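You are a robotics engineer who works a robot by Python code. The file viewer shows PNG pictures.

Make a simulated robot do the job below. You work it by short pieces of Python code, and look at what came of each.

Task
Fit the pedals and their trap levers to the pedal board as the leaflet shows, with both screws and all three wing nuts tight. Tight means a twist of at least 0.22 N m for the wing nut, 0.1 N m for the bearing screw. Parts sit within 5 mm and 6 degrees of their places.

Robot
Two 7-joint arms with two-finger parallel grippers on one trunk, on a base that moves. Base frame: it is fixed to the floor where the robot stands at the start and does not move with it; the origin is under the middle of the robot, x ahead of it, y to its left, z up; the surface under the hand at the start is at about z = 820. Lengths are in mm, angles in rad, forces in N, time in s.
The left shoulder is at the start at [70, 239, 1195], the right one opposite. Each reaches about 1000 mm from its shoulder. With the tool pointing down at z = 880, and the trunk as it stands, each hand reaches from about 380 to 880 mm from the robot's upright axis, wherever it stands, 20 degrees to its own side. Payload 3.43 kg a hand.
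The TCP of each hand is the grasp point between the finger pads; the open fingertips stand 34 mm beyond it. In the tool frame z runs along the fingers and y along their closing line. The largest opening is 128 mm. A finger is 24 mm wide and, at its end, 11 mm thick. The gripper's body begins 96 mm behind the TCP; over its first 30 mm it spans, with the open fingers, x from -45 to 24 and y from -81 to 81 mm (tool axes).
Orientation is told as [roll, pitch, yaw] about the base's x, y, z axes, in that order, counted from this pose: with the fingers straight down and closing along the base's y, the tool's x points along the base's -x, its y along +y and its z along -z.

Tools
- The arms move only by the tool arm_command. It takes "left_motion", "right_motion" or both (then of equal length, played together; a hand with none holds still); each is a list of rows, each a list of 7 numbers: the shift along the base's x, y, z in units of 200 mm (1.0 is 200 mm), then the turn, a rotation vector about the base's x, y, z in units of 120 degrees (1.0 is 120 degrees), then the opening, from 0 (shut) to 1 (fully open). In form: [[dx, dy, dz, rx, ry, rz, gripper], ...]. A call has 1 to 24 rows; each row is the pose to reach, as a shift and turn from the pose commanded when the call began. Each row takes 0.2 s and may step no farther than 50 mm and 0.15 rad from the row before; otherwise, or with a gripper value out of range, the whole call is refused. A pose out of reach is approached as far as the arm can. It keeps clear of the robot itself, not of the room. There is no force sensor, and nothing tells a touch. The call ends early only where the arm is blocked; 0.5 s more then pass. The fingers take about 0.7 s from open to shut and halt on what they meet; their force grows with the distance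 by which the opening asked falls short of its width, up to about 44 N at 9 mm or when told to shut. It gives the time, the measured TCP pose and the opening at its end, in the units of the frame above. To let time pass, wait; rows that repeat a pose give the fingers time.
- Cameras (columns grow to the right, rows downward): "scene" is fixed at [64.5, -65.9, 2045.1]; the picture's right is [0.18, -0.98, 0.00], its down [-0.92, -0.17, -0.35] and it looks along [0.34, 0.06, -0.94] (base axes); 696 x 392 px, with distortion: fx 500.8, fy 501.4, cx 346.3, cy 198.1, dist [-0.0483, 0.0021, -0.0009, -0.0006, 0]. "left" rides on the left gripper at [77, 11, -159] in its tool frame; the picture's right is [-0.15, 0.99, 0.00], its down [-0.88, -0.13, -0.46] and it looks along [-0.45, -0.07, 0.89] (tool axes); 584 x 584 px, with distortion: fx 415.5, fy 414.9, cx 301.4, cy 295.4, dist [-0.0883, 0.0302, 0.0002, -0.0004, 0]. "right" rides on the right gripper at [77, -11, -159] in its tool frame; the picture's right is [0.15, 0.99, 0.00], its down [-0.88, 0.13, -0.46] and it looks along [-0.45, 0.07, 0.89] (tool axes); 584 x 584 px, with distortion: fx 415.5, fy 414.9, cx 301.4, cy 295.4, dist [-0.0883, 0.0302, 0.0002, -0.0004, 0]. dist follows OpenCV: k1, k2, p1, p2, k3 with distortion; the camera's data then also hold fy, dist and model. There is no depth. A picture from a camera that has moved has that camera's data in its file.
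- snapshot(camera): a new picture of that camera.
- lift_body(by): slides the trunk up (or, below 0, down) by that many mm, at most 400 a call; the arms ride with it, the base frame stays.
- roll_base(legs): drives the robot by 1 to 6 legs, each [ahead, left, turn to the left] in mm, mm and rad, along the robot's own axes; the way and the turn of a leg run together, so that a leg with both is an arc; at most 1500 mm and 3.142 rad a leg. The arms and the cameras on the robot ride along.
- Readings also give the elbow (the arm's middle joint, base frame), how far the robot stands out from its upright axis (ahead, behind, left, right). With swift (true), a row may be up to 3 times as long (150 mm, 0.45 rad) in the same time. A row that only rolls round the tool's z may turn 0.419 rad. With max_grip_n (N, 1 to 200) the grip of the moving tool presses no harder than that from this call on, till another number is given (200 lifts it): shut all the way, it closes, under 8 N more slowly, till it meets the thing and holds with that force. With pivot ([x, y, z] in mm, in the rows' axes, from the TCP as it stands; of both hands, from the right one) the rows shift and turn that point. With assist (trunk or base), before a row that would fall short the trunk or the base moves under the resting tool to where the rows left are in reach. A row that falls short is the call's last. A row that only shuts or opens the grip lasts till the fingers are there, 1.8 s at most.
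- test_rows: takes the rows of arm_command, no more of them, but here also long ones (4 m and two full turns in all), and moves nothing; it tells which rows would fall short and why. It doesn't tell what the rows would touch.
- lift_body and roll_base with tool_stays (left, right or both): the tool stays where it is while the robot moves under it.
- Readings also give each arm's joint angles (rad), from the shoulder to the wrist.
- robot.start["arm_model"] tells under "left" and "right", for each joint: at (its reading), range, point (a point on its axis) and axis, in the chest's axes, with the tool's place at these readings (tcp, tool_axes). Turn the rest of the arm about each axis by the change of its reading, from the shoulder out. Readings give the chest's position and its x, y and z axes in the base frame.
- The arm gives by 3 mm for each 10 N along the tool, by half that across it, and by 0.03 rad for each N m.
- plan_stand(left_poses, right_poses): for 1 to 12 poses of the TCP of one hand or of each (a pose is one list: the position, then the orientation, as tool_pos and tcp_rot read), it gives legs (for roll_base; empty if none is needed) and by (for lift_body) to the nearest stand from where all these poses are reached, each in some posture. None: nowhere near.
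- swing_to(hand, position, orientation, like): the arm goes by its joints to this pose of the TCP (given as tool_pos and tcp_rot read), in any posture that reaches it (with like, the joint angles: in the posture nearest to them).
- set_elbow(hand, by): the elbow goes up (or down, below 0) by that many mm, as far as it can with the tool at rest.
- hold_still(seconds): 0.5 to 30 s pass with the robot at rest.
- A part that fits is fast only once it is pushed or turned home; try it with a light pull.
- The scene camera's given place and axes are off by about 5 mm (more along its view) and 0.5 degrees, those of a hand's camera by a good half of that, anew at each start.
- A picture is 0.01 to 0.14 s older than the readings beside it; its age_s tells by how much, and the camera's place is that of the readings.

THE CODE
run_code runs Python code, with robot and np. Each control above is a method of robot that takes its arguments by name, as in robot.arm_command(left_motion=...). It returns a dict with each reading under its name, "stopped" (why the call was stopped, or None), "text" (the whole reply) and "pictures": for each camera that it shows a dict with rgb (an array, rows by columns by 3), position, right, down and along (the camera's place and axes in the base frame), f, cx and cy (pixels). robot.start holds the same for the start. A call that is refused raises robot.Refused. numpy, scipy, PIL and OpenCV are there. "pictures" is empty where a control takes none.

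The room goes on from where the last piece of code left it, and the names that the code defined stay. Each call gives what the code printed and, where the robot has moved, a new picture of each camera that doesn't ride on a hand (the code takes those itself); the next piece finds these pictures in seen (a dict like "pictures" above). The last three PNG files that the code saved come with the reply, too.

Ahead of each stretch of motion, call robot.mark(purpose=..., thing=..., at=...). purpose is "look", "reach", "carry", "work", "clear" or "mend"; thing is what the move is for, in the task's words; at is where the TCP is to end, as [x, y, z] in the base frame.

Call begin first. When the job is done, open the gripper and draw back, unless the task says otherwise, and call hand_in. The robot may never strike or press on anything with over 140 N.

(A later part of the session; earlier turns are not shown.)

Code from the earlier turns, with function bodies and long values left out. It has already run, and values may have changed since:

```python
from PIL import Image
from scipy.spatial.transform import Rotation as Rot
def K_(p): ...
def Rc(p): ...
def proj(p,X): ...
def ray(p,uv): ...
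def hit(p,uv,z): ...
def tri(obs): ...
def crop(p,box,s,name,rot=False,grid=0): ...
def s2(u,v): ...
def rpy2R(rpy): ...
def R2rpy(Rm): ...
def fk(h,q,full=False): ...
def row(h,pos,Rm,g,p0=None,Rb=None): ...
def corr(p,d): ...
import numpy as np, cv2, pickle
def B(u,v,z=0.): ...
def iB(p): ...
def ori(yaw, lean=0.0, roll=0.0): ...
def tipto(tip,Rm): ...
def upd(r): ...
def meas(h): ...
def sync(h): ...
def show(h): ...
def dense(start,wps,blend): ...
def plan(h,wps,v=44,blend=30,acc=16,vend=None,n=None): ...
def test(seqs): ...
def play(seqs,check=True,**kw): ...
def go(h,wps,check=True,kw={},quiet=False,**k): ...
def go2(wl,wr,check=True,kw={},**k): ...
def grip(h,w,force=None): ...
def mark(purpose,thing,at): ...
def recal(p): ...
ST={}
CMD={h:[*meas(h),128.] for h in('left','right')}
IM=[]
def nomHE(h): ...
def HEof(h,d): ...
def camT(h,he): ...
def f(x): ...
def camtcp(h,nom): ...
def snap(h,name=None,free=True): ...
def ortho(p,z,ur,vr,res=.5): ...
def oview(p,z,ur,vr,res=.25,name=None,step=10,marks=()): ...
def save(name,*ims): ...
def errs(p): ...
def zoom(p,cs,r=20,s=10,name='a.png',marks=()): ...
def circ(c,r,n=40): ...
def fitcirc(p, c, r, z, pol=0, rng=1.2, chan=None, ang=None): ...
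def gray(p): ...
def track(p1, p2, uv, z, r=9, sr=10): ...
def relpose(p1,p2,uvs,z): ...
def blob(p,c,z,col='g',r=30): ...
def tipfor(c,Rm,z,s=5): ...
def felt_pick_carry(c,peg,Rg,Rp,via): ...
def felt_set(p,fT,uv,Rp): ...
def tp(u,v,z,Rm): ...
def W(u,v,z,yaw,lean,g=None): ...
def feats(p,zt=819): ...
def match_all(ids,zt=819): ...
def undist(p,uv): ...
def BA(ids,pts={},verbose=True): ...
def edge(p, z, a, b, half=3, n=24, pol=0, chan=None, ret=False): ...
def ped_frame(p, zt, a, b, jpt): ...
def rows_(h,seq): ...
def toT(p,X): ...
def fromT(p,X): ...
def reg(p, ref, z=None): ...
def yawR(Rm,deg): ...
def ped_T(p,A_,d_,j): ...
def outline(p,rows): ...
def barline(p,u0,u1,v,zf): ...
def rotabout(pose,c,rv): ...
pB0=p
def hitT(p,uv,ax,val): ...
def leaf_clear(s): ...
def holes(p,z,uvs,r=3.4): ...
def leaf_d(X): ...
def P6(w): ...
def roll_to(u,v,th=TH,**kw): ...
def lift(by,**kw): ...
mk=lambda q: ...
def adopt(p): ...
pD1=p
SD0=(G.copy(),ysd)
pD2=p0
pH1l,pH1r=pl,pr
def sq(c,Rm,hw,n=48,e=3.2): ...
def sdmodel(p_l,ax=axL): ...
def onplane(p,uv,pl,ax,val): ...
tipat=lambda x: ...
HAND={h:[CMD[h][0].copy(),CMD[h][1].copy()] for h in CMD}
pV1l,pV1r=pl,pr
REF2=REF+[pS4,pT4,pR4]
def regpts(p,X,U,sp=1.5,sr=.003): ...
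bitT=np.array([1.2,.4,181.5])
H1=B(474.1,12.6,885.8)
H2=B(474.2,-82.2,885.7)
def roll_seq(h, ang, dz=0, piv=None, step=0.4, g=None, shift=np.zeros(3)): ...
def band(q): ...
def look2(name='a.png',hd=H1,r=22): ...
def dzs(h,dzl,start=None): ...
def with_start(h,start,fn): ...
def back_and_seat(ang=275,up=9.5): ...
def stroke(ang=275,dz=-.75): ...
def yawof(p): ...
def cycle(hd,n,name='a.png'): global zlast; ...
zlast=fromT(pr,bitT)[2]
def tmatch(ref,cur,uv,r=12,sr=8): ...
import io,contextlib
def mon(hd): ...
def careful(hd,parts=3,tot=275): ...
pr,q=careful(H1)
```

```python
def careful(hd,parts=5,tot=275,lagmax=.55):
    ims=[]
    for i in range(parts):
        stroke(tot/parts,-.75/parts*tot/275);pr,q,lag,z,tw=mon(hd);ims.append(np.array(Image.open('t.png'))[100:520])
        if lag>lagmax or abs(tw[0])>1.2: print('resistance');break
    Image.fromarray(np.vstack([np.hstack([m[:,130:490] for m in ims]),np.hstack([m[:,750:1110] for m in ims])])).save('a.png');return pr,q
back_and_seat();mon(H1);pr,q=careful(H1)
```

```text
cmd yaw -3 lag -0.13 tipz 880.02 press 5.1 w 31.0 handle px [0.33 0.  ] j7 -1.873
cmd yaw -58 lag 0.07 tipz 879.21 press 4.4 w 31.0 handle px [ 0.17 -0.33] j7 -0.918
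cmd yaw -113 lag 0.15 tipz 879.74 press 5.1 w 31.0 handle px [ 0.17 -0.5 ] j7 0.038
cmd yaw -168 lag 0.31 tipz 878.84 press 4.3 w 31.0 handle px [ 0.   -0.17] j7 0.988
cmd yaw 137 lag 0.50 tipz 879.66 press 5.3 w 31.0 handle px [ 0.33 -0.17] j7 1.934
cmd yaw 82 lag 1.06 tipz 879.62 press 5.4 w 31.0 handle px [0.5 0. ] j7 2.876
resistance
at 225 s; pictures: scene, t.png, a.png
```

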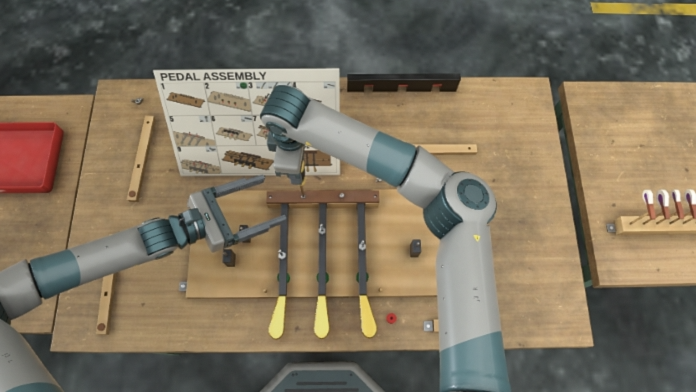

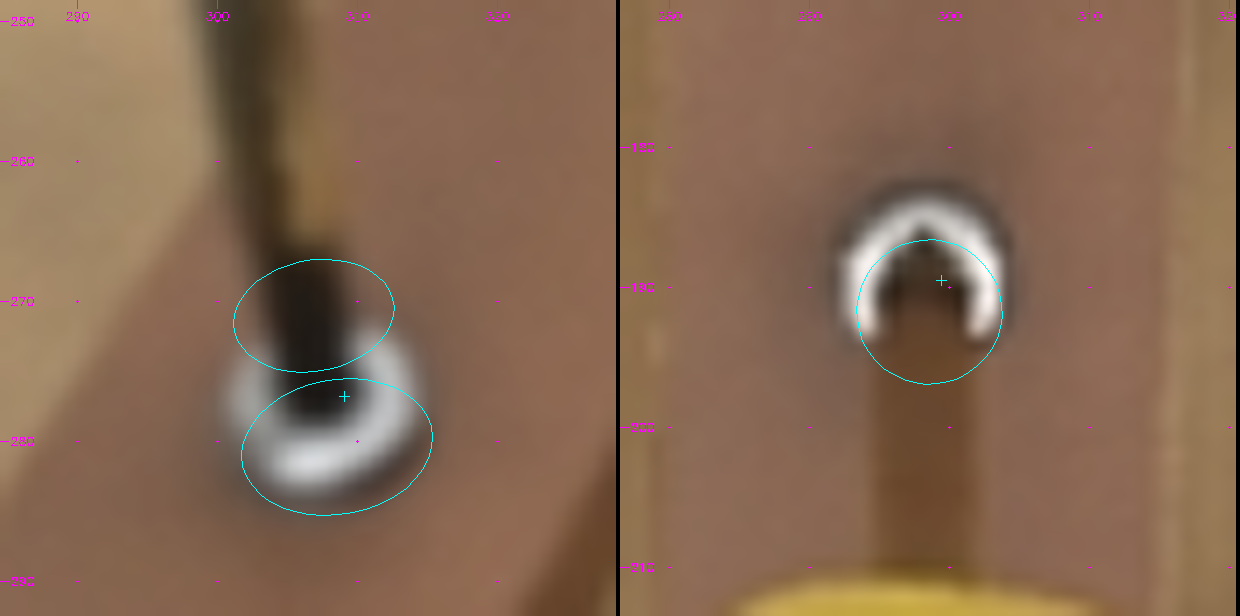

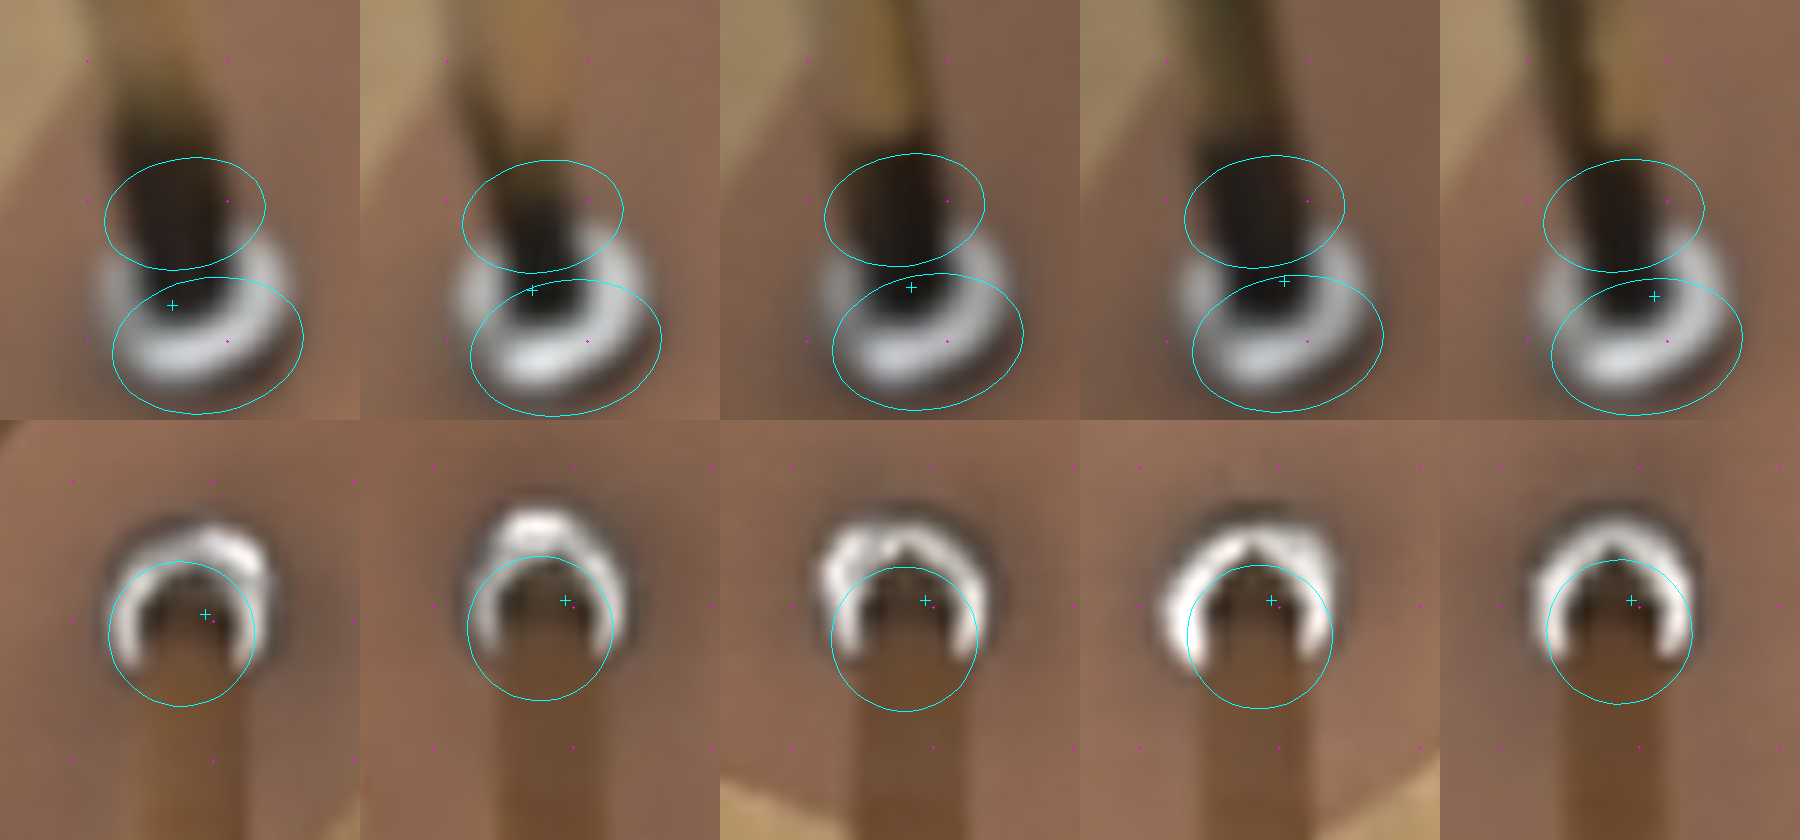

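```python
bitT=np.array([1.2,-.8,181.5])
mark('carry','screwdriver',H2+[0,0,183])
p0,Rm,_=CMD['right'];a=[[p0+[0,0,7],yawR(Rm,1.5),0],[p0+[0,0,16],yawR(Rm,2),0],[p0+[0,0,22],yawR(Rm,2),0]]
tipnow=a[-1][0]+a[-1][1]@bitT;tgt=H2+[0,0,9]
b=with_start('right',a[-1],lambda:roll_seq('right',255,0,bitT,shift=tgt-tipnow));c=dzs('right',[-4,-7.5],b[-1])
try: play({'right':a+b+c})
except robot.Refused as e:
    print('refused',e)
pr,q=look2('a.png',H2)
```

```text
refused row 4 steps farther than a row can; nothing moved
read-cmd [0.89 0.46 5.3 ] cam-cmd [ 1.09 -0.06  4.43] rot [0.29 0.27 0.97]
reg 148 [-0.57 -1.14  0.56] [-0.04  0.05  0.09] med px 0.13
tip [474.51  12.09 879.62] yaw 83.1 j7 2.876 cmdz 874.2
at 225 s; pictures: scene, a.png
```

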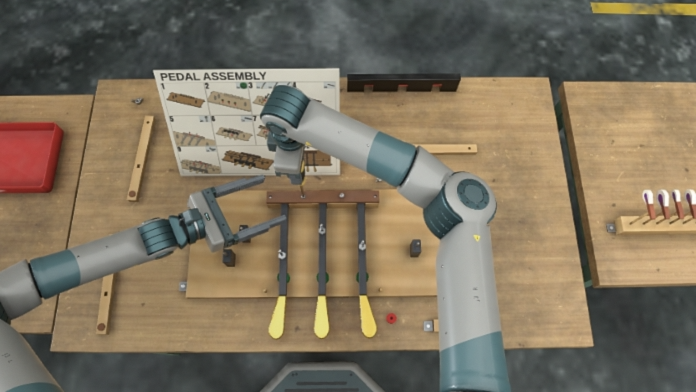

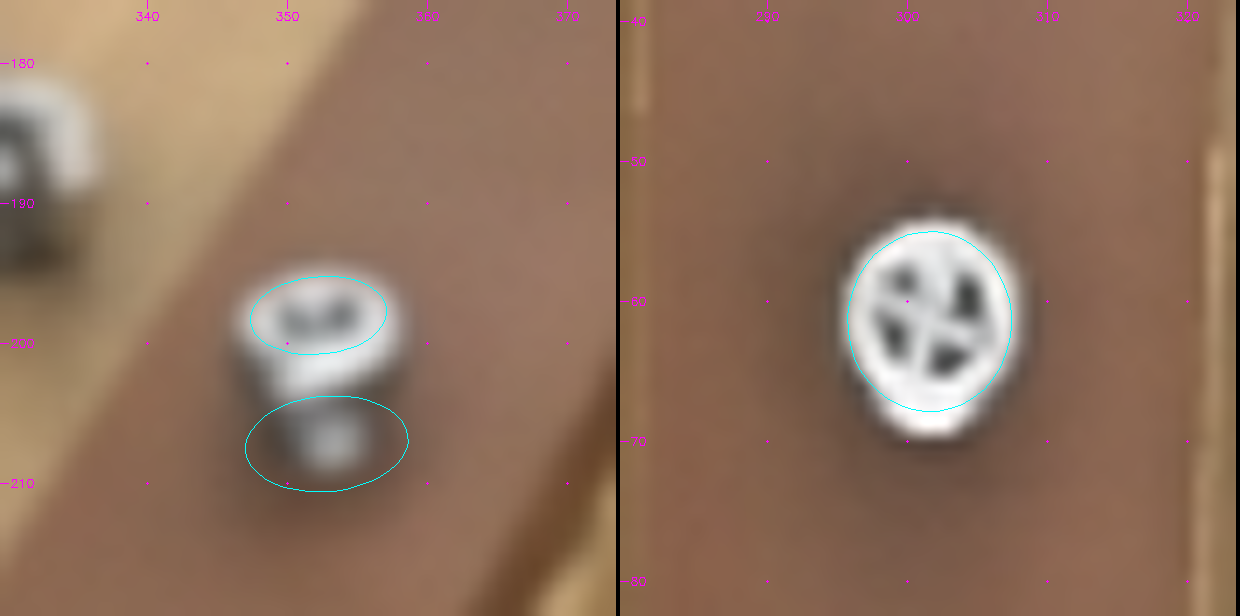

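```python
b=with_start('right',a[-1],lambda:roll_seq('right',255,0,bitT,shift=tgt-tipnow,step=.33));c=dzs('right',[-1.5,-5,-7.5],b[-1])
play({'right':a+b+c},swift=True)
pr,q=look2('a.png',H2)
save('b.png',oview(IM[-2] if False else pr,885.7,(467,482),(-90,-75),.03,step=5))
```

```text
read-cmd [0.61 1.25 1.1 ] cam-cmd [ 0.25 -1.24  2.29] rot [ 0.05 -0.12  0.04]
reg 86 [-0.74  0.25 -0.44] [0.01 0.02 0.01] med px 0.08
tip [474.2  -81.73 888.45] yaw -21.0 j7 -1.62 cmdz 887.2
at 229 s; pictures: scene, a.png, b.png
```

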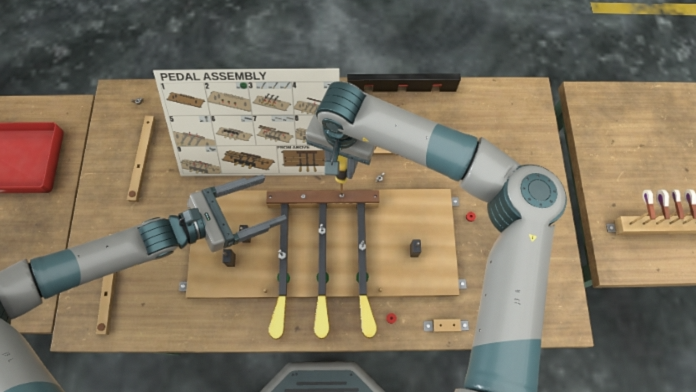

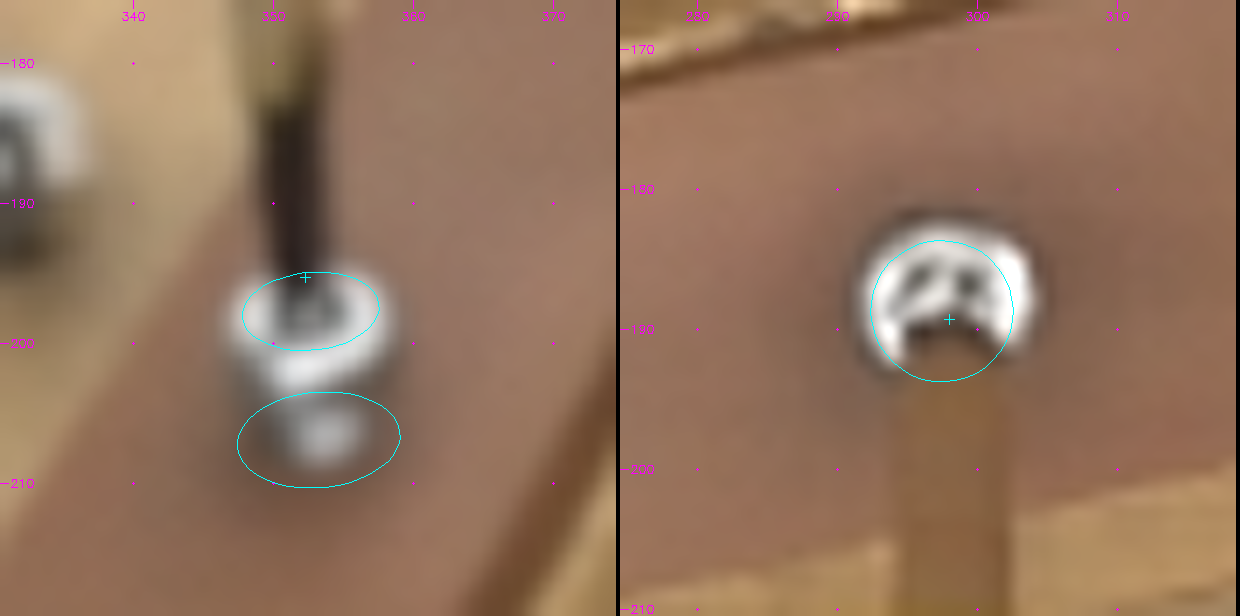

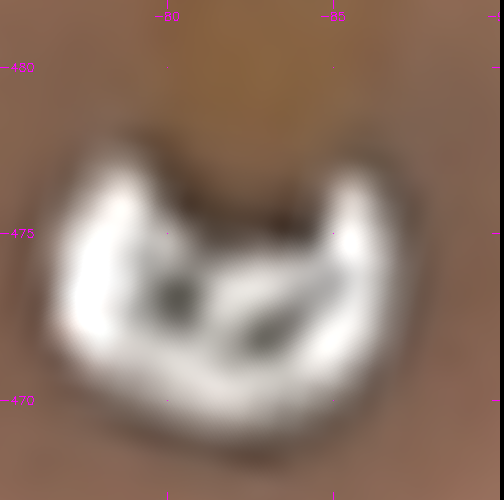

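```python
mark('work','bearing screw',CMD['right'][0]-[0,0,8])
t0=CMD['right'][0].copy()
go('right',[[t0+B(-.5,-.3,-3),None,0],[t0+B(-.5,-.3,-7.9),None,0]],v=4,blend=0)
mon(H2);a0=np.array(Image.open('t.png'))
stroke(259,-.7);pr,q,lag,zlast,tw=mon(H2);a1=np.array(Image.open('t.png'))
back_and_seat();mon(H2);stroke();pr,q,lag,z,tw=mon(H2);a2=np.array(Image.open('t.png'));print(zlast-z);zlast=z
save('a.png',a0[:,:620],a1[:,:620],a2[:,:620])
```

```text
right tcp [ 482.5    8.9 1066.1] tipB [ 475.79  -81.28 1032.1 ] err [0.4  1.03 5.3 ] [-0.03 -0.17  0.05] w 31.0 q [ 1.49  0.38 -1.49  1.54 -1.66  1.62 -1.62] elb [369.2, -312.0, 1291.0] t 230.2
cmd yaw -21 lag 0.01 tipz 884.02 press 4.7 w 31.0 handle px [0.5 0. ] j7 -1.62
cmd yaw 80 lag 0.31 tipz 883.47 press 4.9 w 31.0 handle px [0.5 0. ] j7 2.88
cmd yaw -5 lag 0.05 tipz 882.84 press 4.2 w 31.0 handle px [0.5 0. ] j7 -1.901
cmd yaw 80 lag 0.13 tipz 882.97 press 5.1 w 31.0 handle px [0.5 0. ] j7 2.876
0.5034798794147264
at 241 s; pictures: scene, t.png, a.png
```

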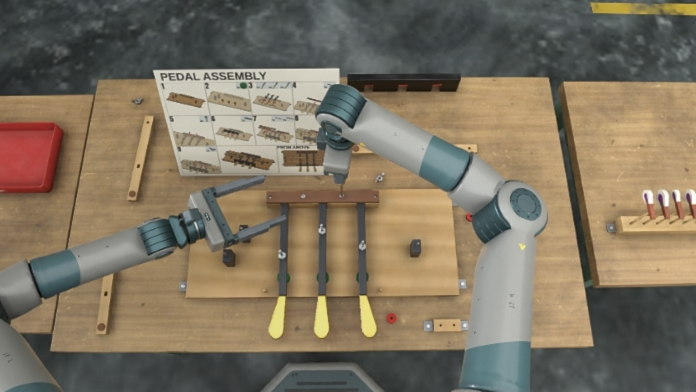

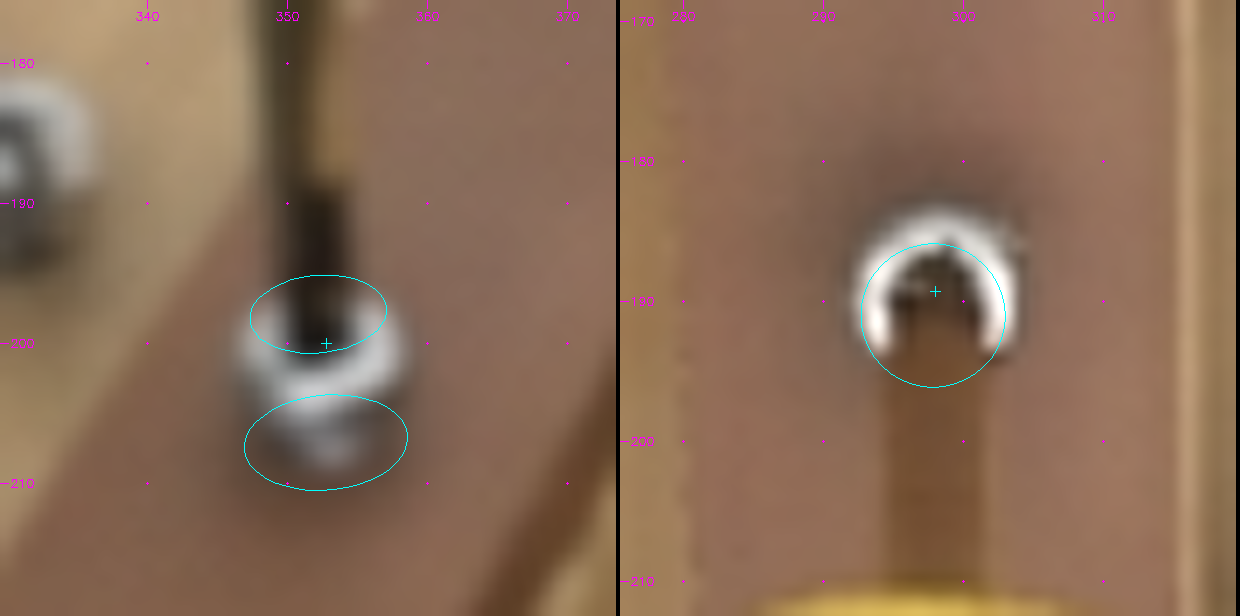

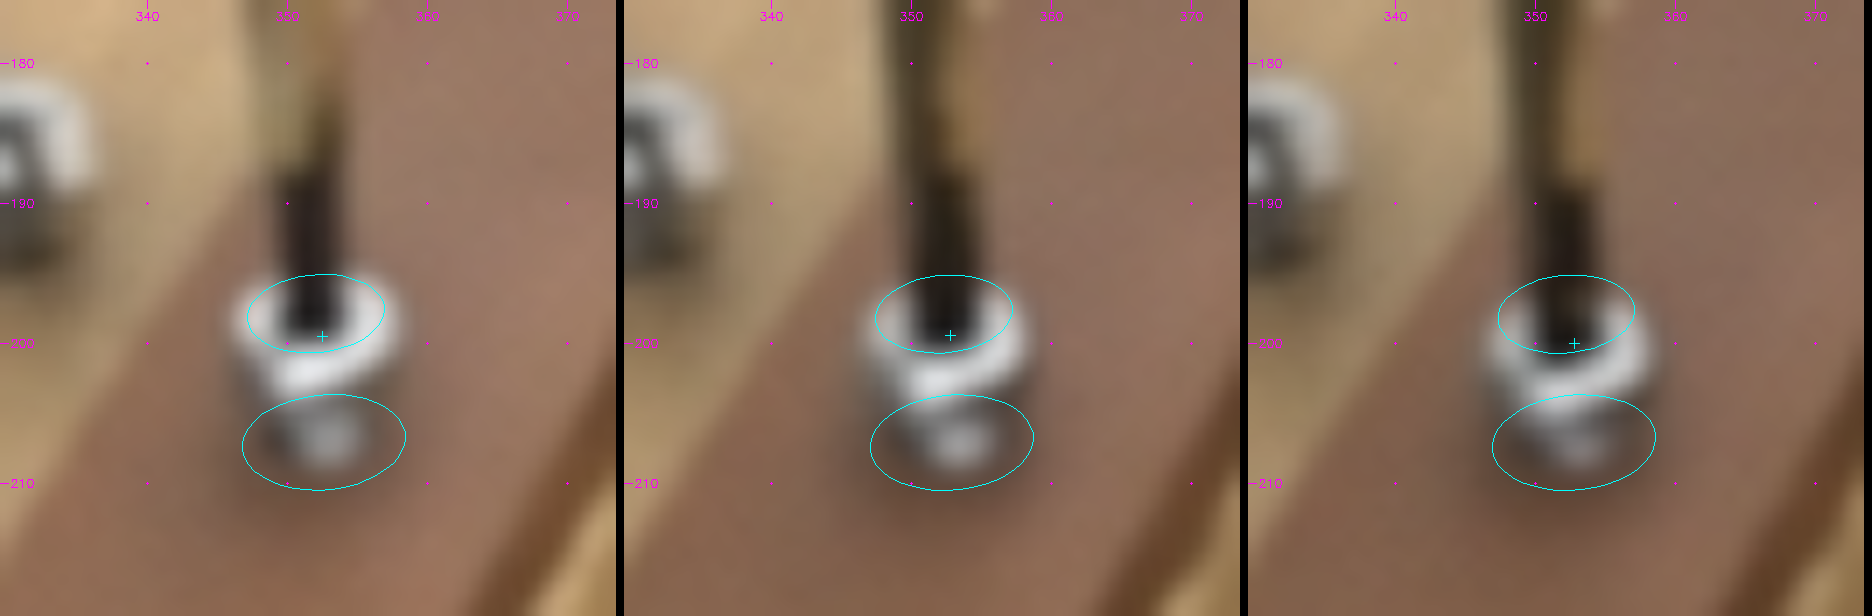

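```python
ims=[]
for i in range(3):
    back_and_seat();stroke();pr,q,lag,z,tw=mon(H2);ims.append(np.array(Image.open('t.png'))[:,:620]);print('  descent',round(zlast-z,2));ok=.35<zlast-z<1.2 and lag<.5;zlast=z
    if not ok: break
save('a.png',*ims)
```

```text
cmd yaw 80 lag 0.26 tipz 882.06 press 5.0 w 31.0 handle px [0.5 0. ] j7 2.869
  descent 0.91
cmd yaw 80 lag 0.16 tipz 881.30 press 5.0 w 31.0 handle px [0.67 0.  ] j7 2.878
  descent 0.76
cmd yaw 80 lag 0.16 tipz 880.62 press 5.0 w 31.0 handle px [0.67 0.  ] j7 2.878
  descent 0.68
at 264 s; pictures: scene, t.png, a.png
```

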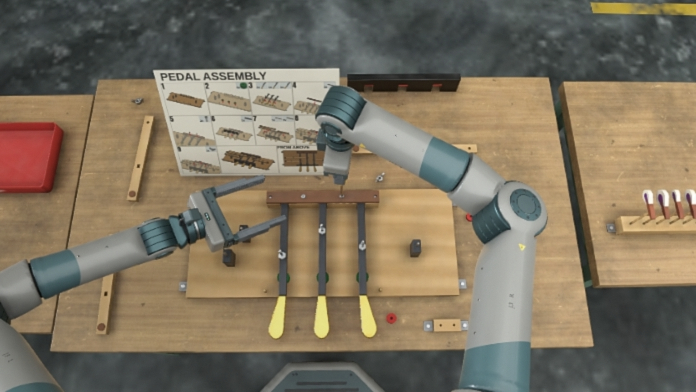

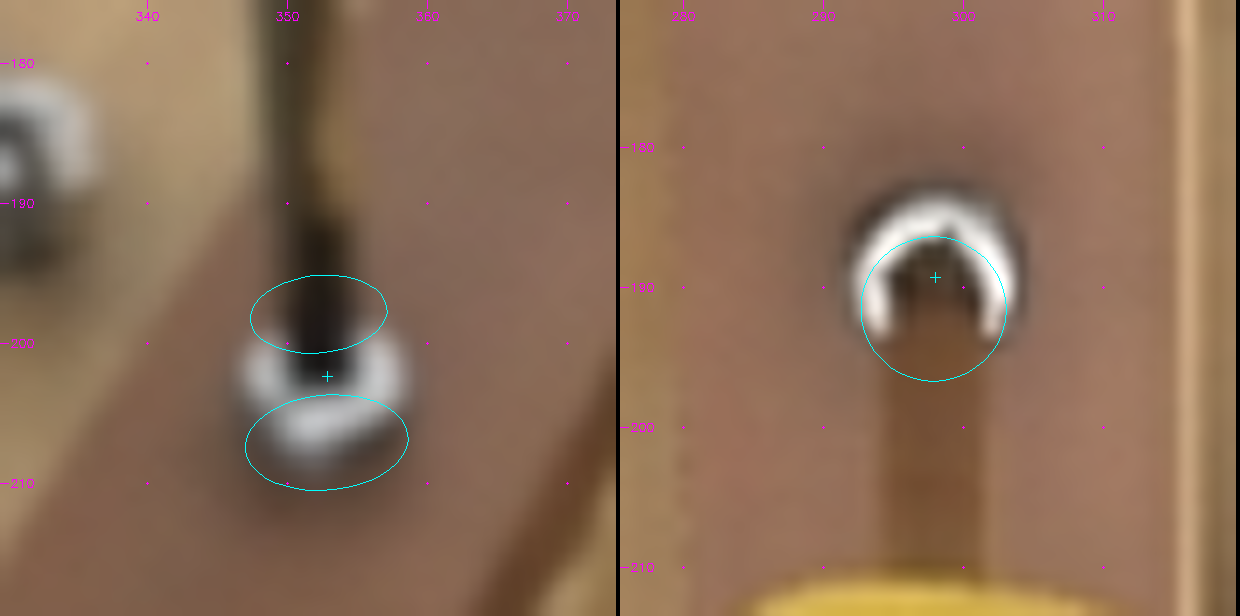

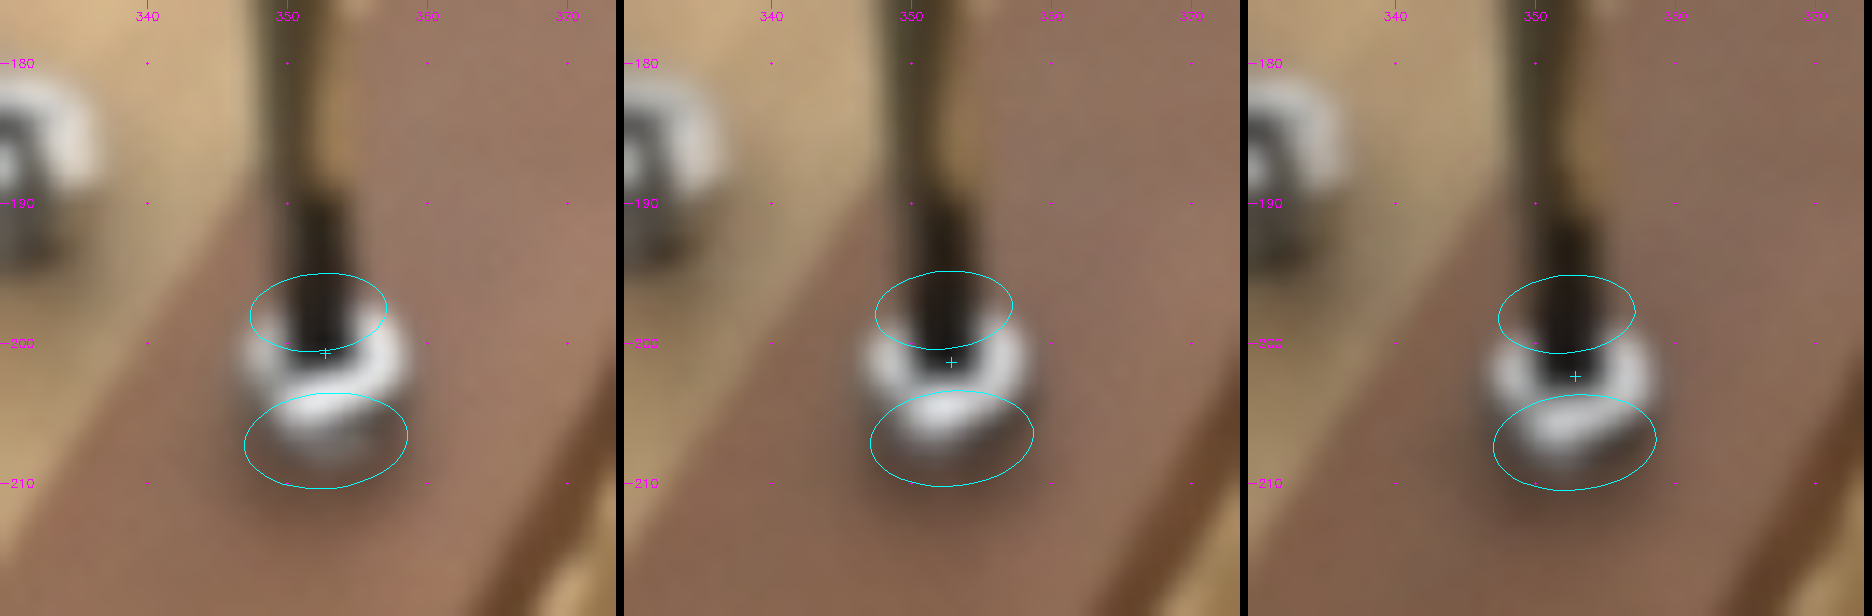

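```python
back_and_seat();stroke(185,-.5);pr,q,lag,z,tw=mon(H2)
if lag<.45: stroke(90,-.25);pr,q,lag,z,tw=mon(H2)
if lag<.45:
    back_and_seat();mon(H2);done=0
    for a_ in(120,55,50,25,25):
        stroke(a_,-a_/400);done+=a_;pr,q,lag,z,tw=mon(H2)
        if lag>.7: break
    print(done)
```

```text
cmd yaw 170 lag 0.19 tipz 879.80 press 4.7 w 31.0 handle px [0.5 0. ] j7 1.314
cmd yaw 80 lag 0.31 tipz 879.84 press 5.0 w 31.0 handle px [0.67 0.  ] j7 2.869
cmd yaw -5 lag 0.05 tipz 879.26 press 4.4 w 31.0 handle px [0.67 0.  ] j7 -1.902
cmd yaw -125 lag 0.12 tipz 879.43 press 4.9 w 31.0 handle px [ 0.33 -0.33] j7 0.187
cmd yaw 180 lag 0.16 tipz 878.89 press 4.5 w 31.0 handle px [0.5 0. ] j7 1.143
cmd yaw 130 lag 0.38 tipz 879.88 press 5.6 w 31.0 handle px [0.67 0.  ] j7 2.018
cmd yaw 105 lag 0.64 tipz 879.66 press 5.4 w 31.0 handle px [0.67 0.  ] j7 2.44
cmd yaw 80 lag 0.81 tipz 879.45 press 5.3 w 31.0 handle px [0.83 0.17] j7 2.869
275
at 283 s; pictures: scene, t.png
```

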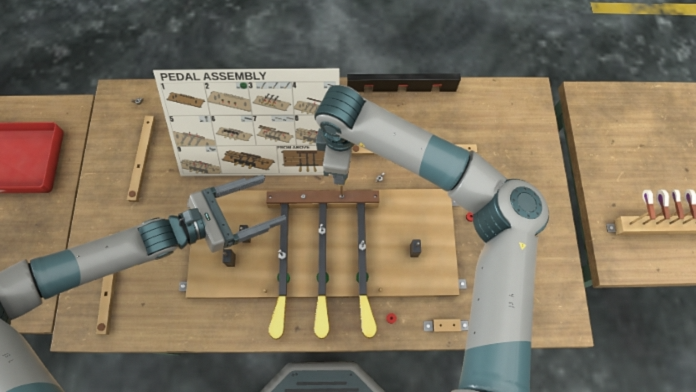

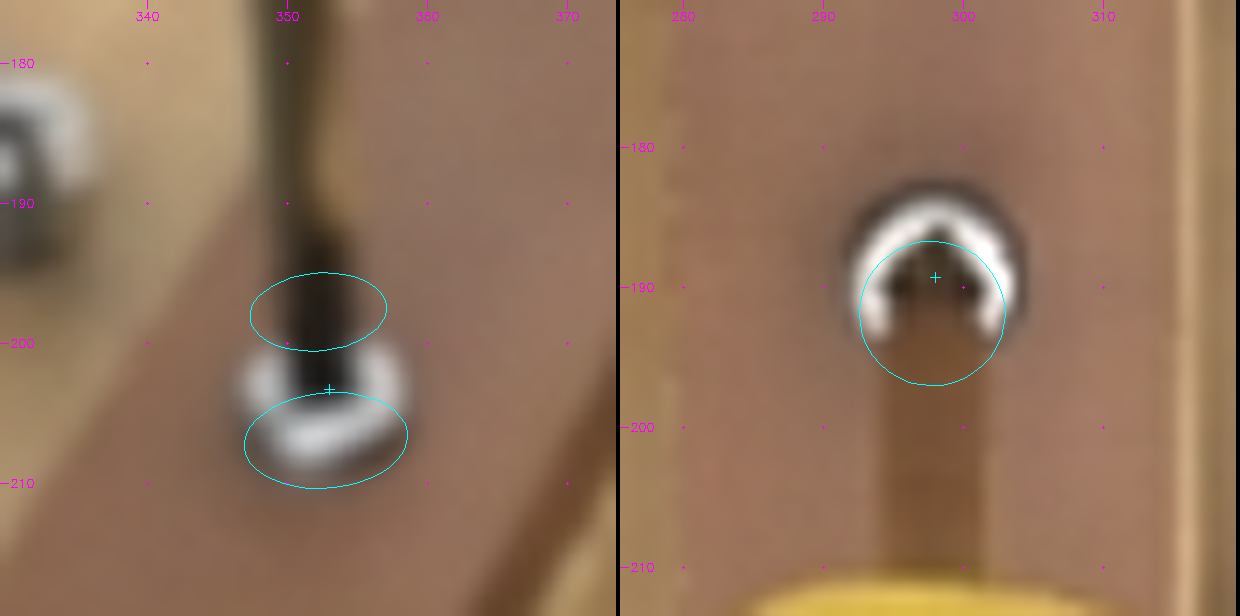

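```python
mark('carry','screwdriver',HAND['right'][0])
p0,Rm,_=CMD['right'];a=[[p0+[0,0,7],yawR(Rm,1.5),0],[p0+[0,0,18],yawR(Rm,2),0],[p0+[0,0,32],yawR(Rm,2),0]]
ang=(np.degrees(np.arctan2(*iB(-HAND['right'][1][:,0])[[1,0]]))-82)%360;print(ang)
b=with_start('right',a[-1],lambda:roll_seq('right',ang,0,None,shift=HAND['right'][0]-a[-1][0],step=.33))
dR=Rot.from_matrix(HAND['right'][1]@b[-1][1].T).as_rotvec();print(np.degrees(dR))
for i,x in enumerate(b): x[1]=Rot.from_rotvec(dR*(i+1)/len(b)).as_matrix()@x[1]
zl=HAND['left'][1][:,2]
sl=plan('left',[W(434,80,1010,122,78,80),[HAND['left'][0]-65*zl,HAND['left'][1],56]],v=25,blend=15);sl=[list(CMD['left'])]*(len(a+b)-len(sl))+sl
play({'right':a+b,'left':sl},swift=True);show('left');show('right')
pr=snap('right');reg(pr,REF2);pl=snap('left','a.png')
save('b.png',*zoom(pr,[proj(pr,B(474,-82,880))[0]],r=14,s=16,name=None),*zoom(pr,[proj(pr,B(474,13,880))[0]],r=14,s=16,name=None))
print(toT(pl,fromT(pr,[0,0,62])))
```

```text
234.95856835477565
[-2.46 -2.72 -0.02]
left tcp [ 395.4  154.  1059.5] tipB [ 438.95   51.44 1059.43] err [-0.35 -1.13 -0.08] [-0.06  0.21 -0.19] w 56.2 q [ 0.37  0.76 -0.75  2.1  -2.5   0.2   0.17] elb [-60.9, 501.5, 1019.9] t 287.2
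right tcp [ 461.5  103.6 1123.3] tipB [ 474.08   13.98 1089.37] err [1.64 0.11 1.72] [ 0.01 -0.08  0.1 ] w 31.0 q [ 1.59  0.15 -1.47  1.41 -1.62  1.71 -1.14] elb [369.6, -216.9, 1325.0] t 287.2
reg 44 [-0.02  1.26 -0.24] [ 0.07 -0.02  0.04] med px 0.09
[ 0.86 -2.67 85.8 ]
at 287 s; pictures: scene, a.png, b.png
```

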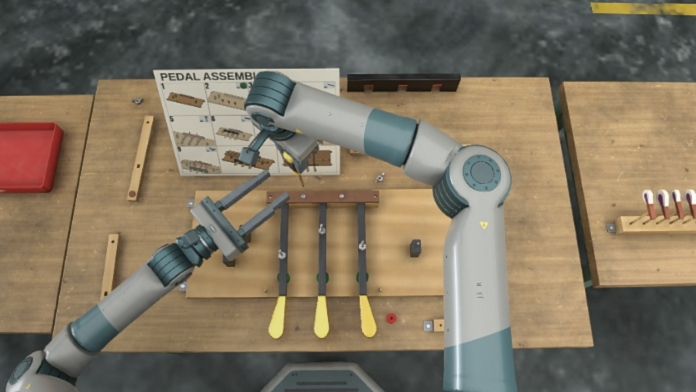

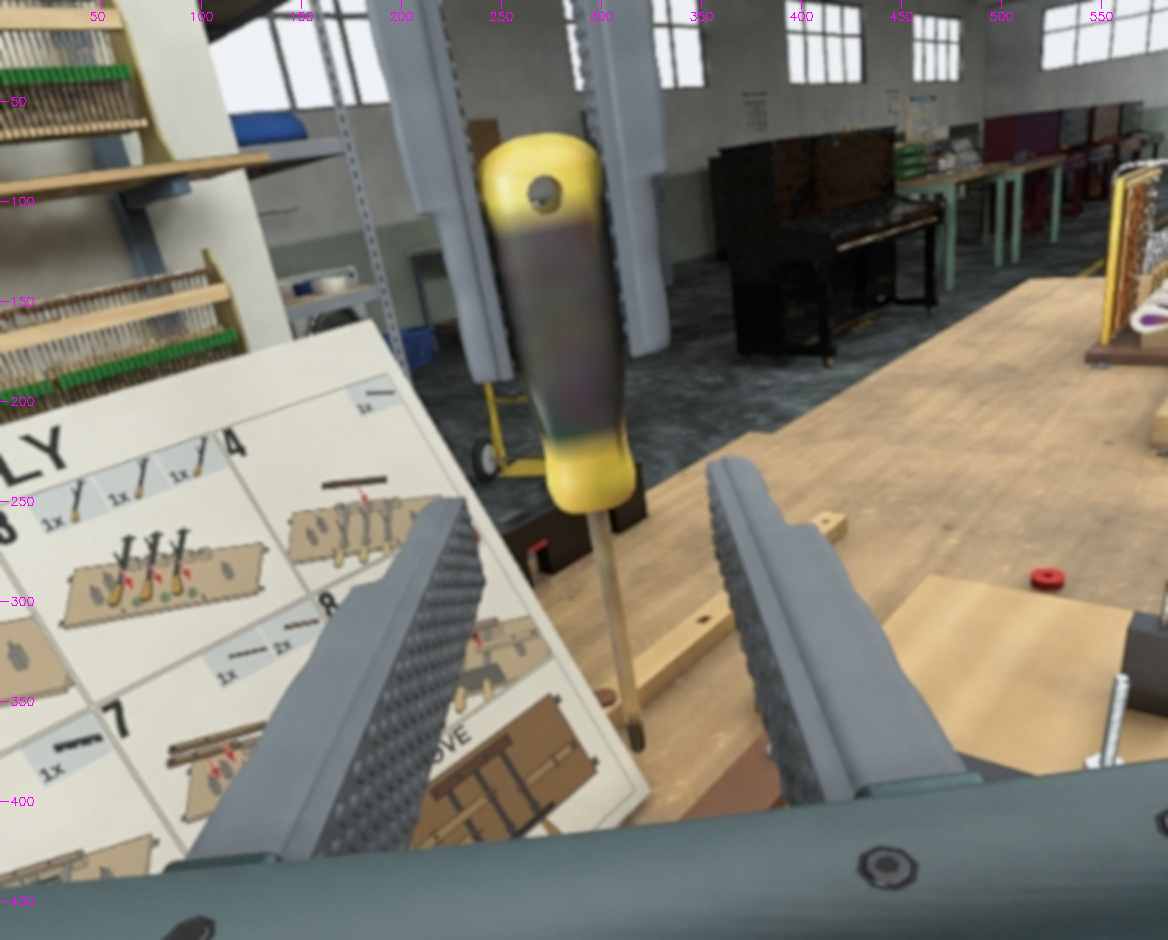

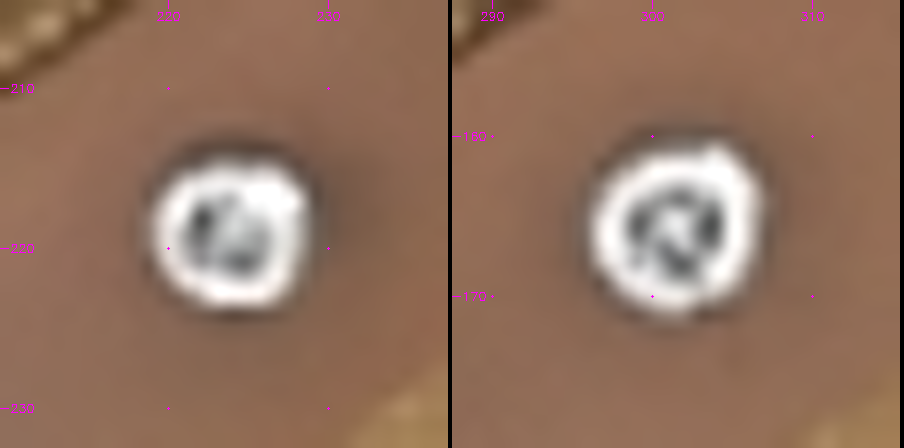

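```python
mark('reach','screwdriver',HAND['left'][0])
go('left',[[CMD['left'][0]+CMD['left'][1]@[.8,-2.2,64.5],None,48]],v=25)
grip('left',0,200)
mark('clear','screwdriver',CMD['right'][0]+[0,0,90])
grip('right',56)
go('right',[[CMD['right'][0]-90*CMD['right'][1][:,2],None,56]])
pl=snap('left',free=False);pr=snap('right');pH5l,pH5r=pl,pr
save('a.png',*zoom(pH1l,[(280,220)],r=190,s=2,name=None),*zoom(pl,[(280,220)],r=190,s=2,name=None),*zoom(pr,[(298,212)],r=50,s=7,name=None))
print('butt centre',onplane(pr,(297.5,221.3),pl,0,73))
```

```text
left tcp [ 446.1  116.3 1059.8] tipB [ 481.91    5.1  1059.8 ] err [-0.26  0.93 -0.58] [-0.26  0.21  0.21] w 49.0 q [ 0.47  0.61 -0.78  1.98 -2.5   0.26  0.13] elb [-6.4, 460.2, 1000.6] t 288.4
left tcp [ 446.1  116.1 1059.7] tipB [ 481.8     4.83 1059.7 ] err [-0.26  0.73 -0.68] [-0.3   0.24  0.04] w 26.1 q [ 0.47  0.61 -0.79  1.98 -2.49  0.26  0.13] elb [-6.1, 462.5, 999.7] t 288.9
right tcp [ 459.9  104.2 1123.9] tipB [ 472.66   14.96 1089.97] err [-0.4   0.78  1.5 ] [ 0.19 -0.12 -0.12] w 56.0 q [ 1.59  0.15 -1.47  1.42 -1.62  1.71 -1.13] elb [374.2, -218.5, 1325.9] t 289.5
right tcp [ 456.5  106.7 1213. ] tipB [ 469.77   18.03 1179.07] err [ 0.46 -0.58  0.78] [ 0.14 -0.09 -0.13] w 56.0 q [ 1.74  0.13 -1.46  1.36 -1.49  1.76 -1.15] elb [363.3, -209.2, 1390.9] t 291.1
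butt centre [73.    2.78 12.95]
at 291 s; pictures: scene
```

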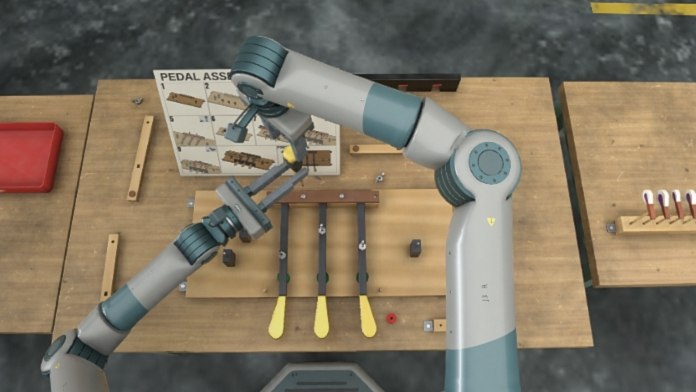

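View /workdir/runs/start0/a.png

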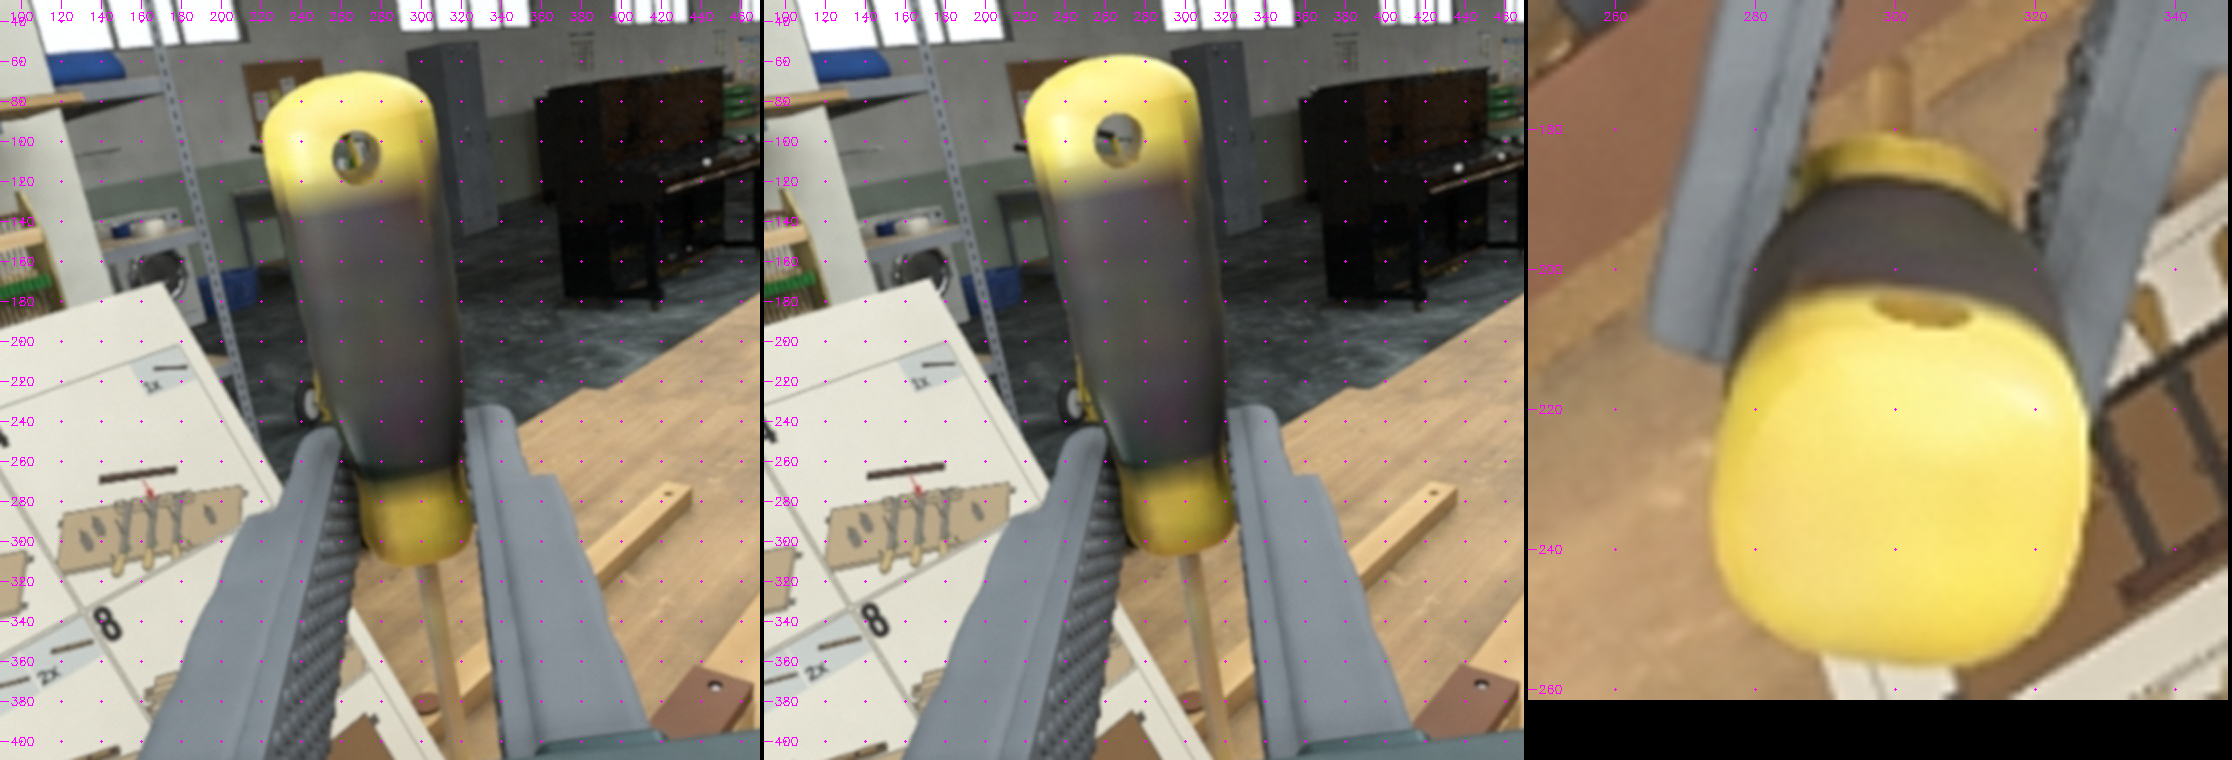

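```python
G,ysd=SD0
mark('carry','screwdriver',W(*G,820,ysd,-3.7)[0])
wl=[W(390,290,1060,165,42,0),W(*G,965,ysd,-3.7,0),W(*G,835,ysd,-3.7,0)]
sl=plan('left',wl,v=42);sr=plan('right',[W(470,-100,1185,-60,0,56),W(460,-290,1130,-90,0,56)])
print(len(sl),len(sr),test({'left':sl,'right':sr+[sr[-1]]*(len(sl)-len(sr))}))
for q in sl[::3]: print(iB(q[0]+q[1]@[-113.5,0,28.5]))
play({'left':sl,'right':sr});show('left');show('right')
pl=snap('left','a.png');errs(pl);reg(pl,[pD1,pD2,pB0])
```

```text
21 10 every row is in reach
[471.09  22.97 947.04]
[415.84 127.3  953.02]
[353.25 234.55 969.15]
[294.07 319.51 985.22]
[252.56 345.92 978.16]
[223.59 368.43 977.41]
[217.3  375.23 884.3 ]
left tcp [251.3 456.4 868.8] tipB [329.89 401.04 834.87] err [ 2.09  1.67 -0.13] [ 0.01 -0.03  0.21] w 25.9 q [ 0.61  1.02 -0.84  1.83 -1.99  1.59  0.86] elb [-56.3, 580.6, 1131.0] t 296.4
right tcp [ 506.5 -198.7 1165.5] tipB [ 460.66 -289.88 1131.5 ] err [0.49 0.42 1.5 ] [-0.31 -0.23  0.07] w 56.0 q [ 1.67  0.78 -1.48  1.67 -1.5   1.72 -0.68] elb [315.7, -478.1, 1351.5] t 296.4
read-cmd [ 2.37  1.25 -0.13] cam-cmd [ 2.17  1.53 -1.26] rot [0.03 0.01 0.27]
reg 77 [ 0.45  0.25 -1.44] [ 0.13  0.03 -0.07] med px 0.72
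at 296 s; pictures: scene, a.png
```

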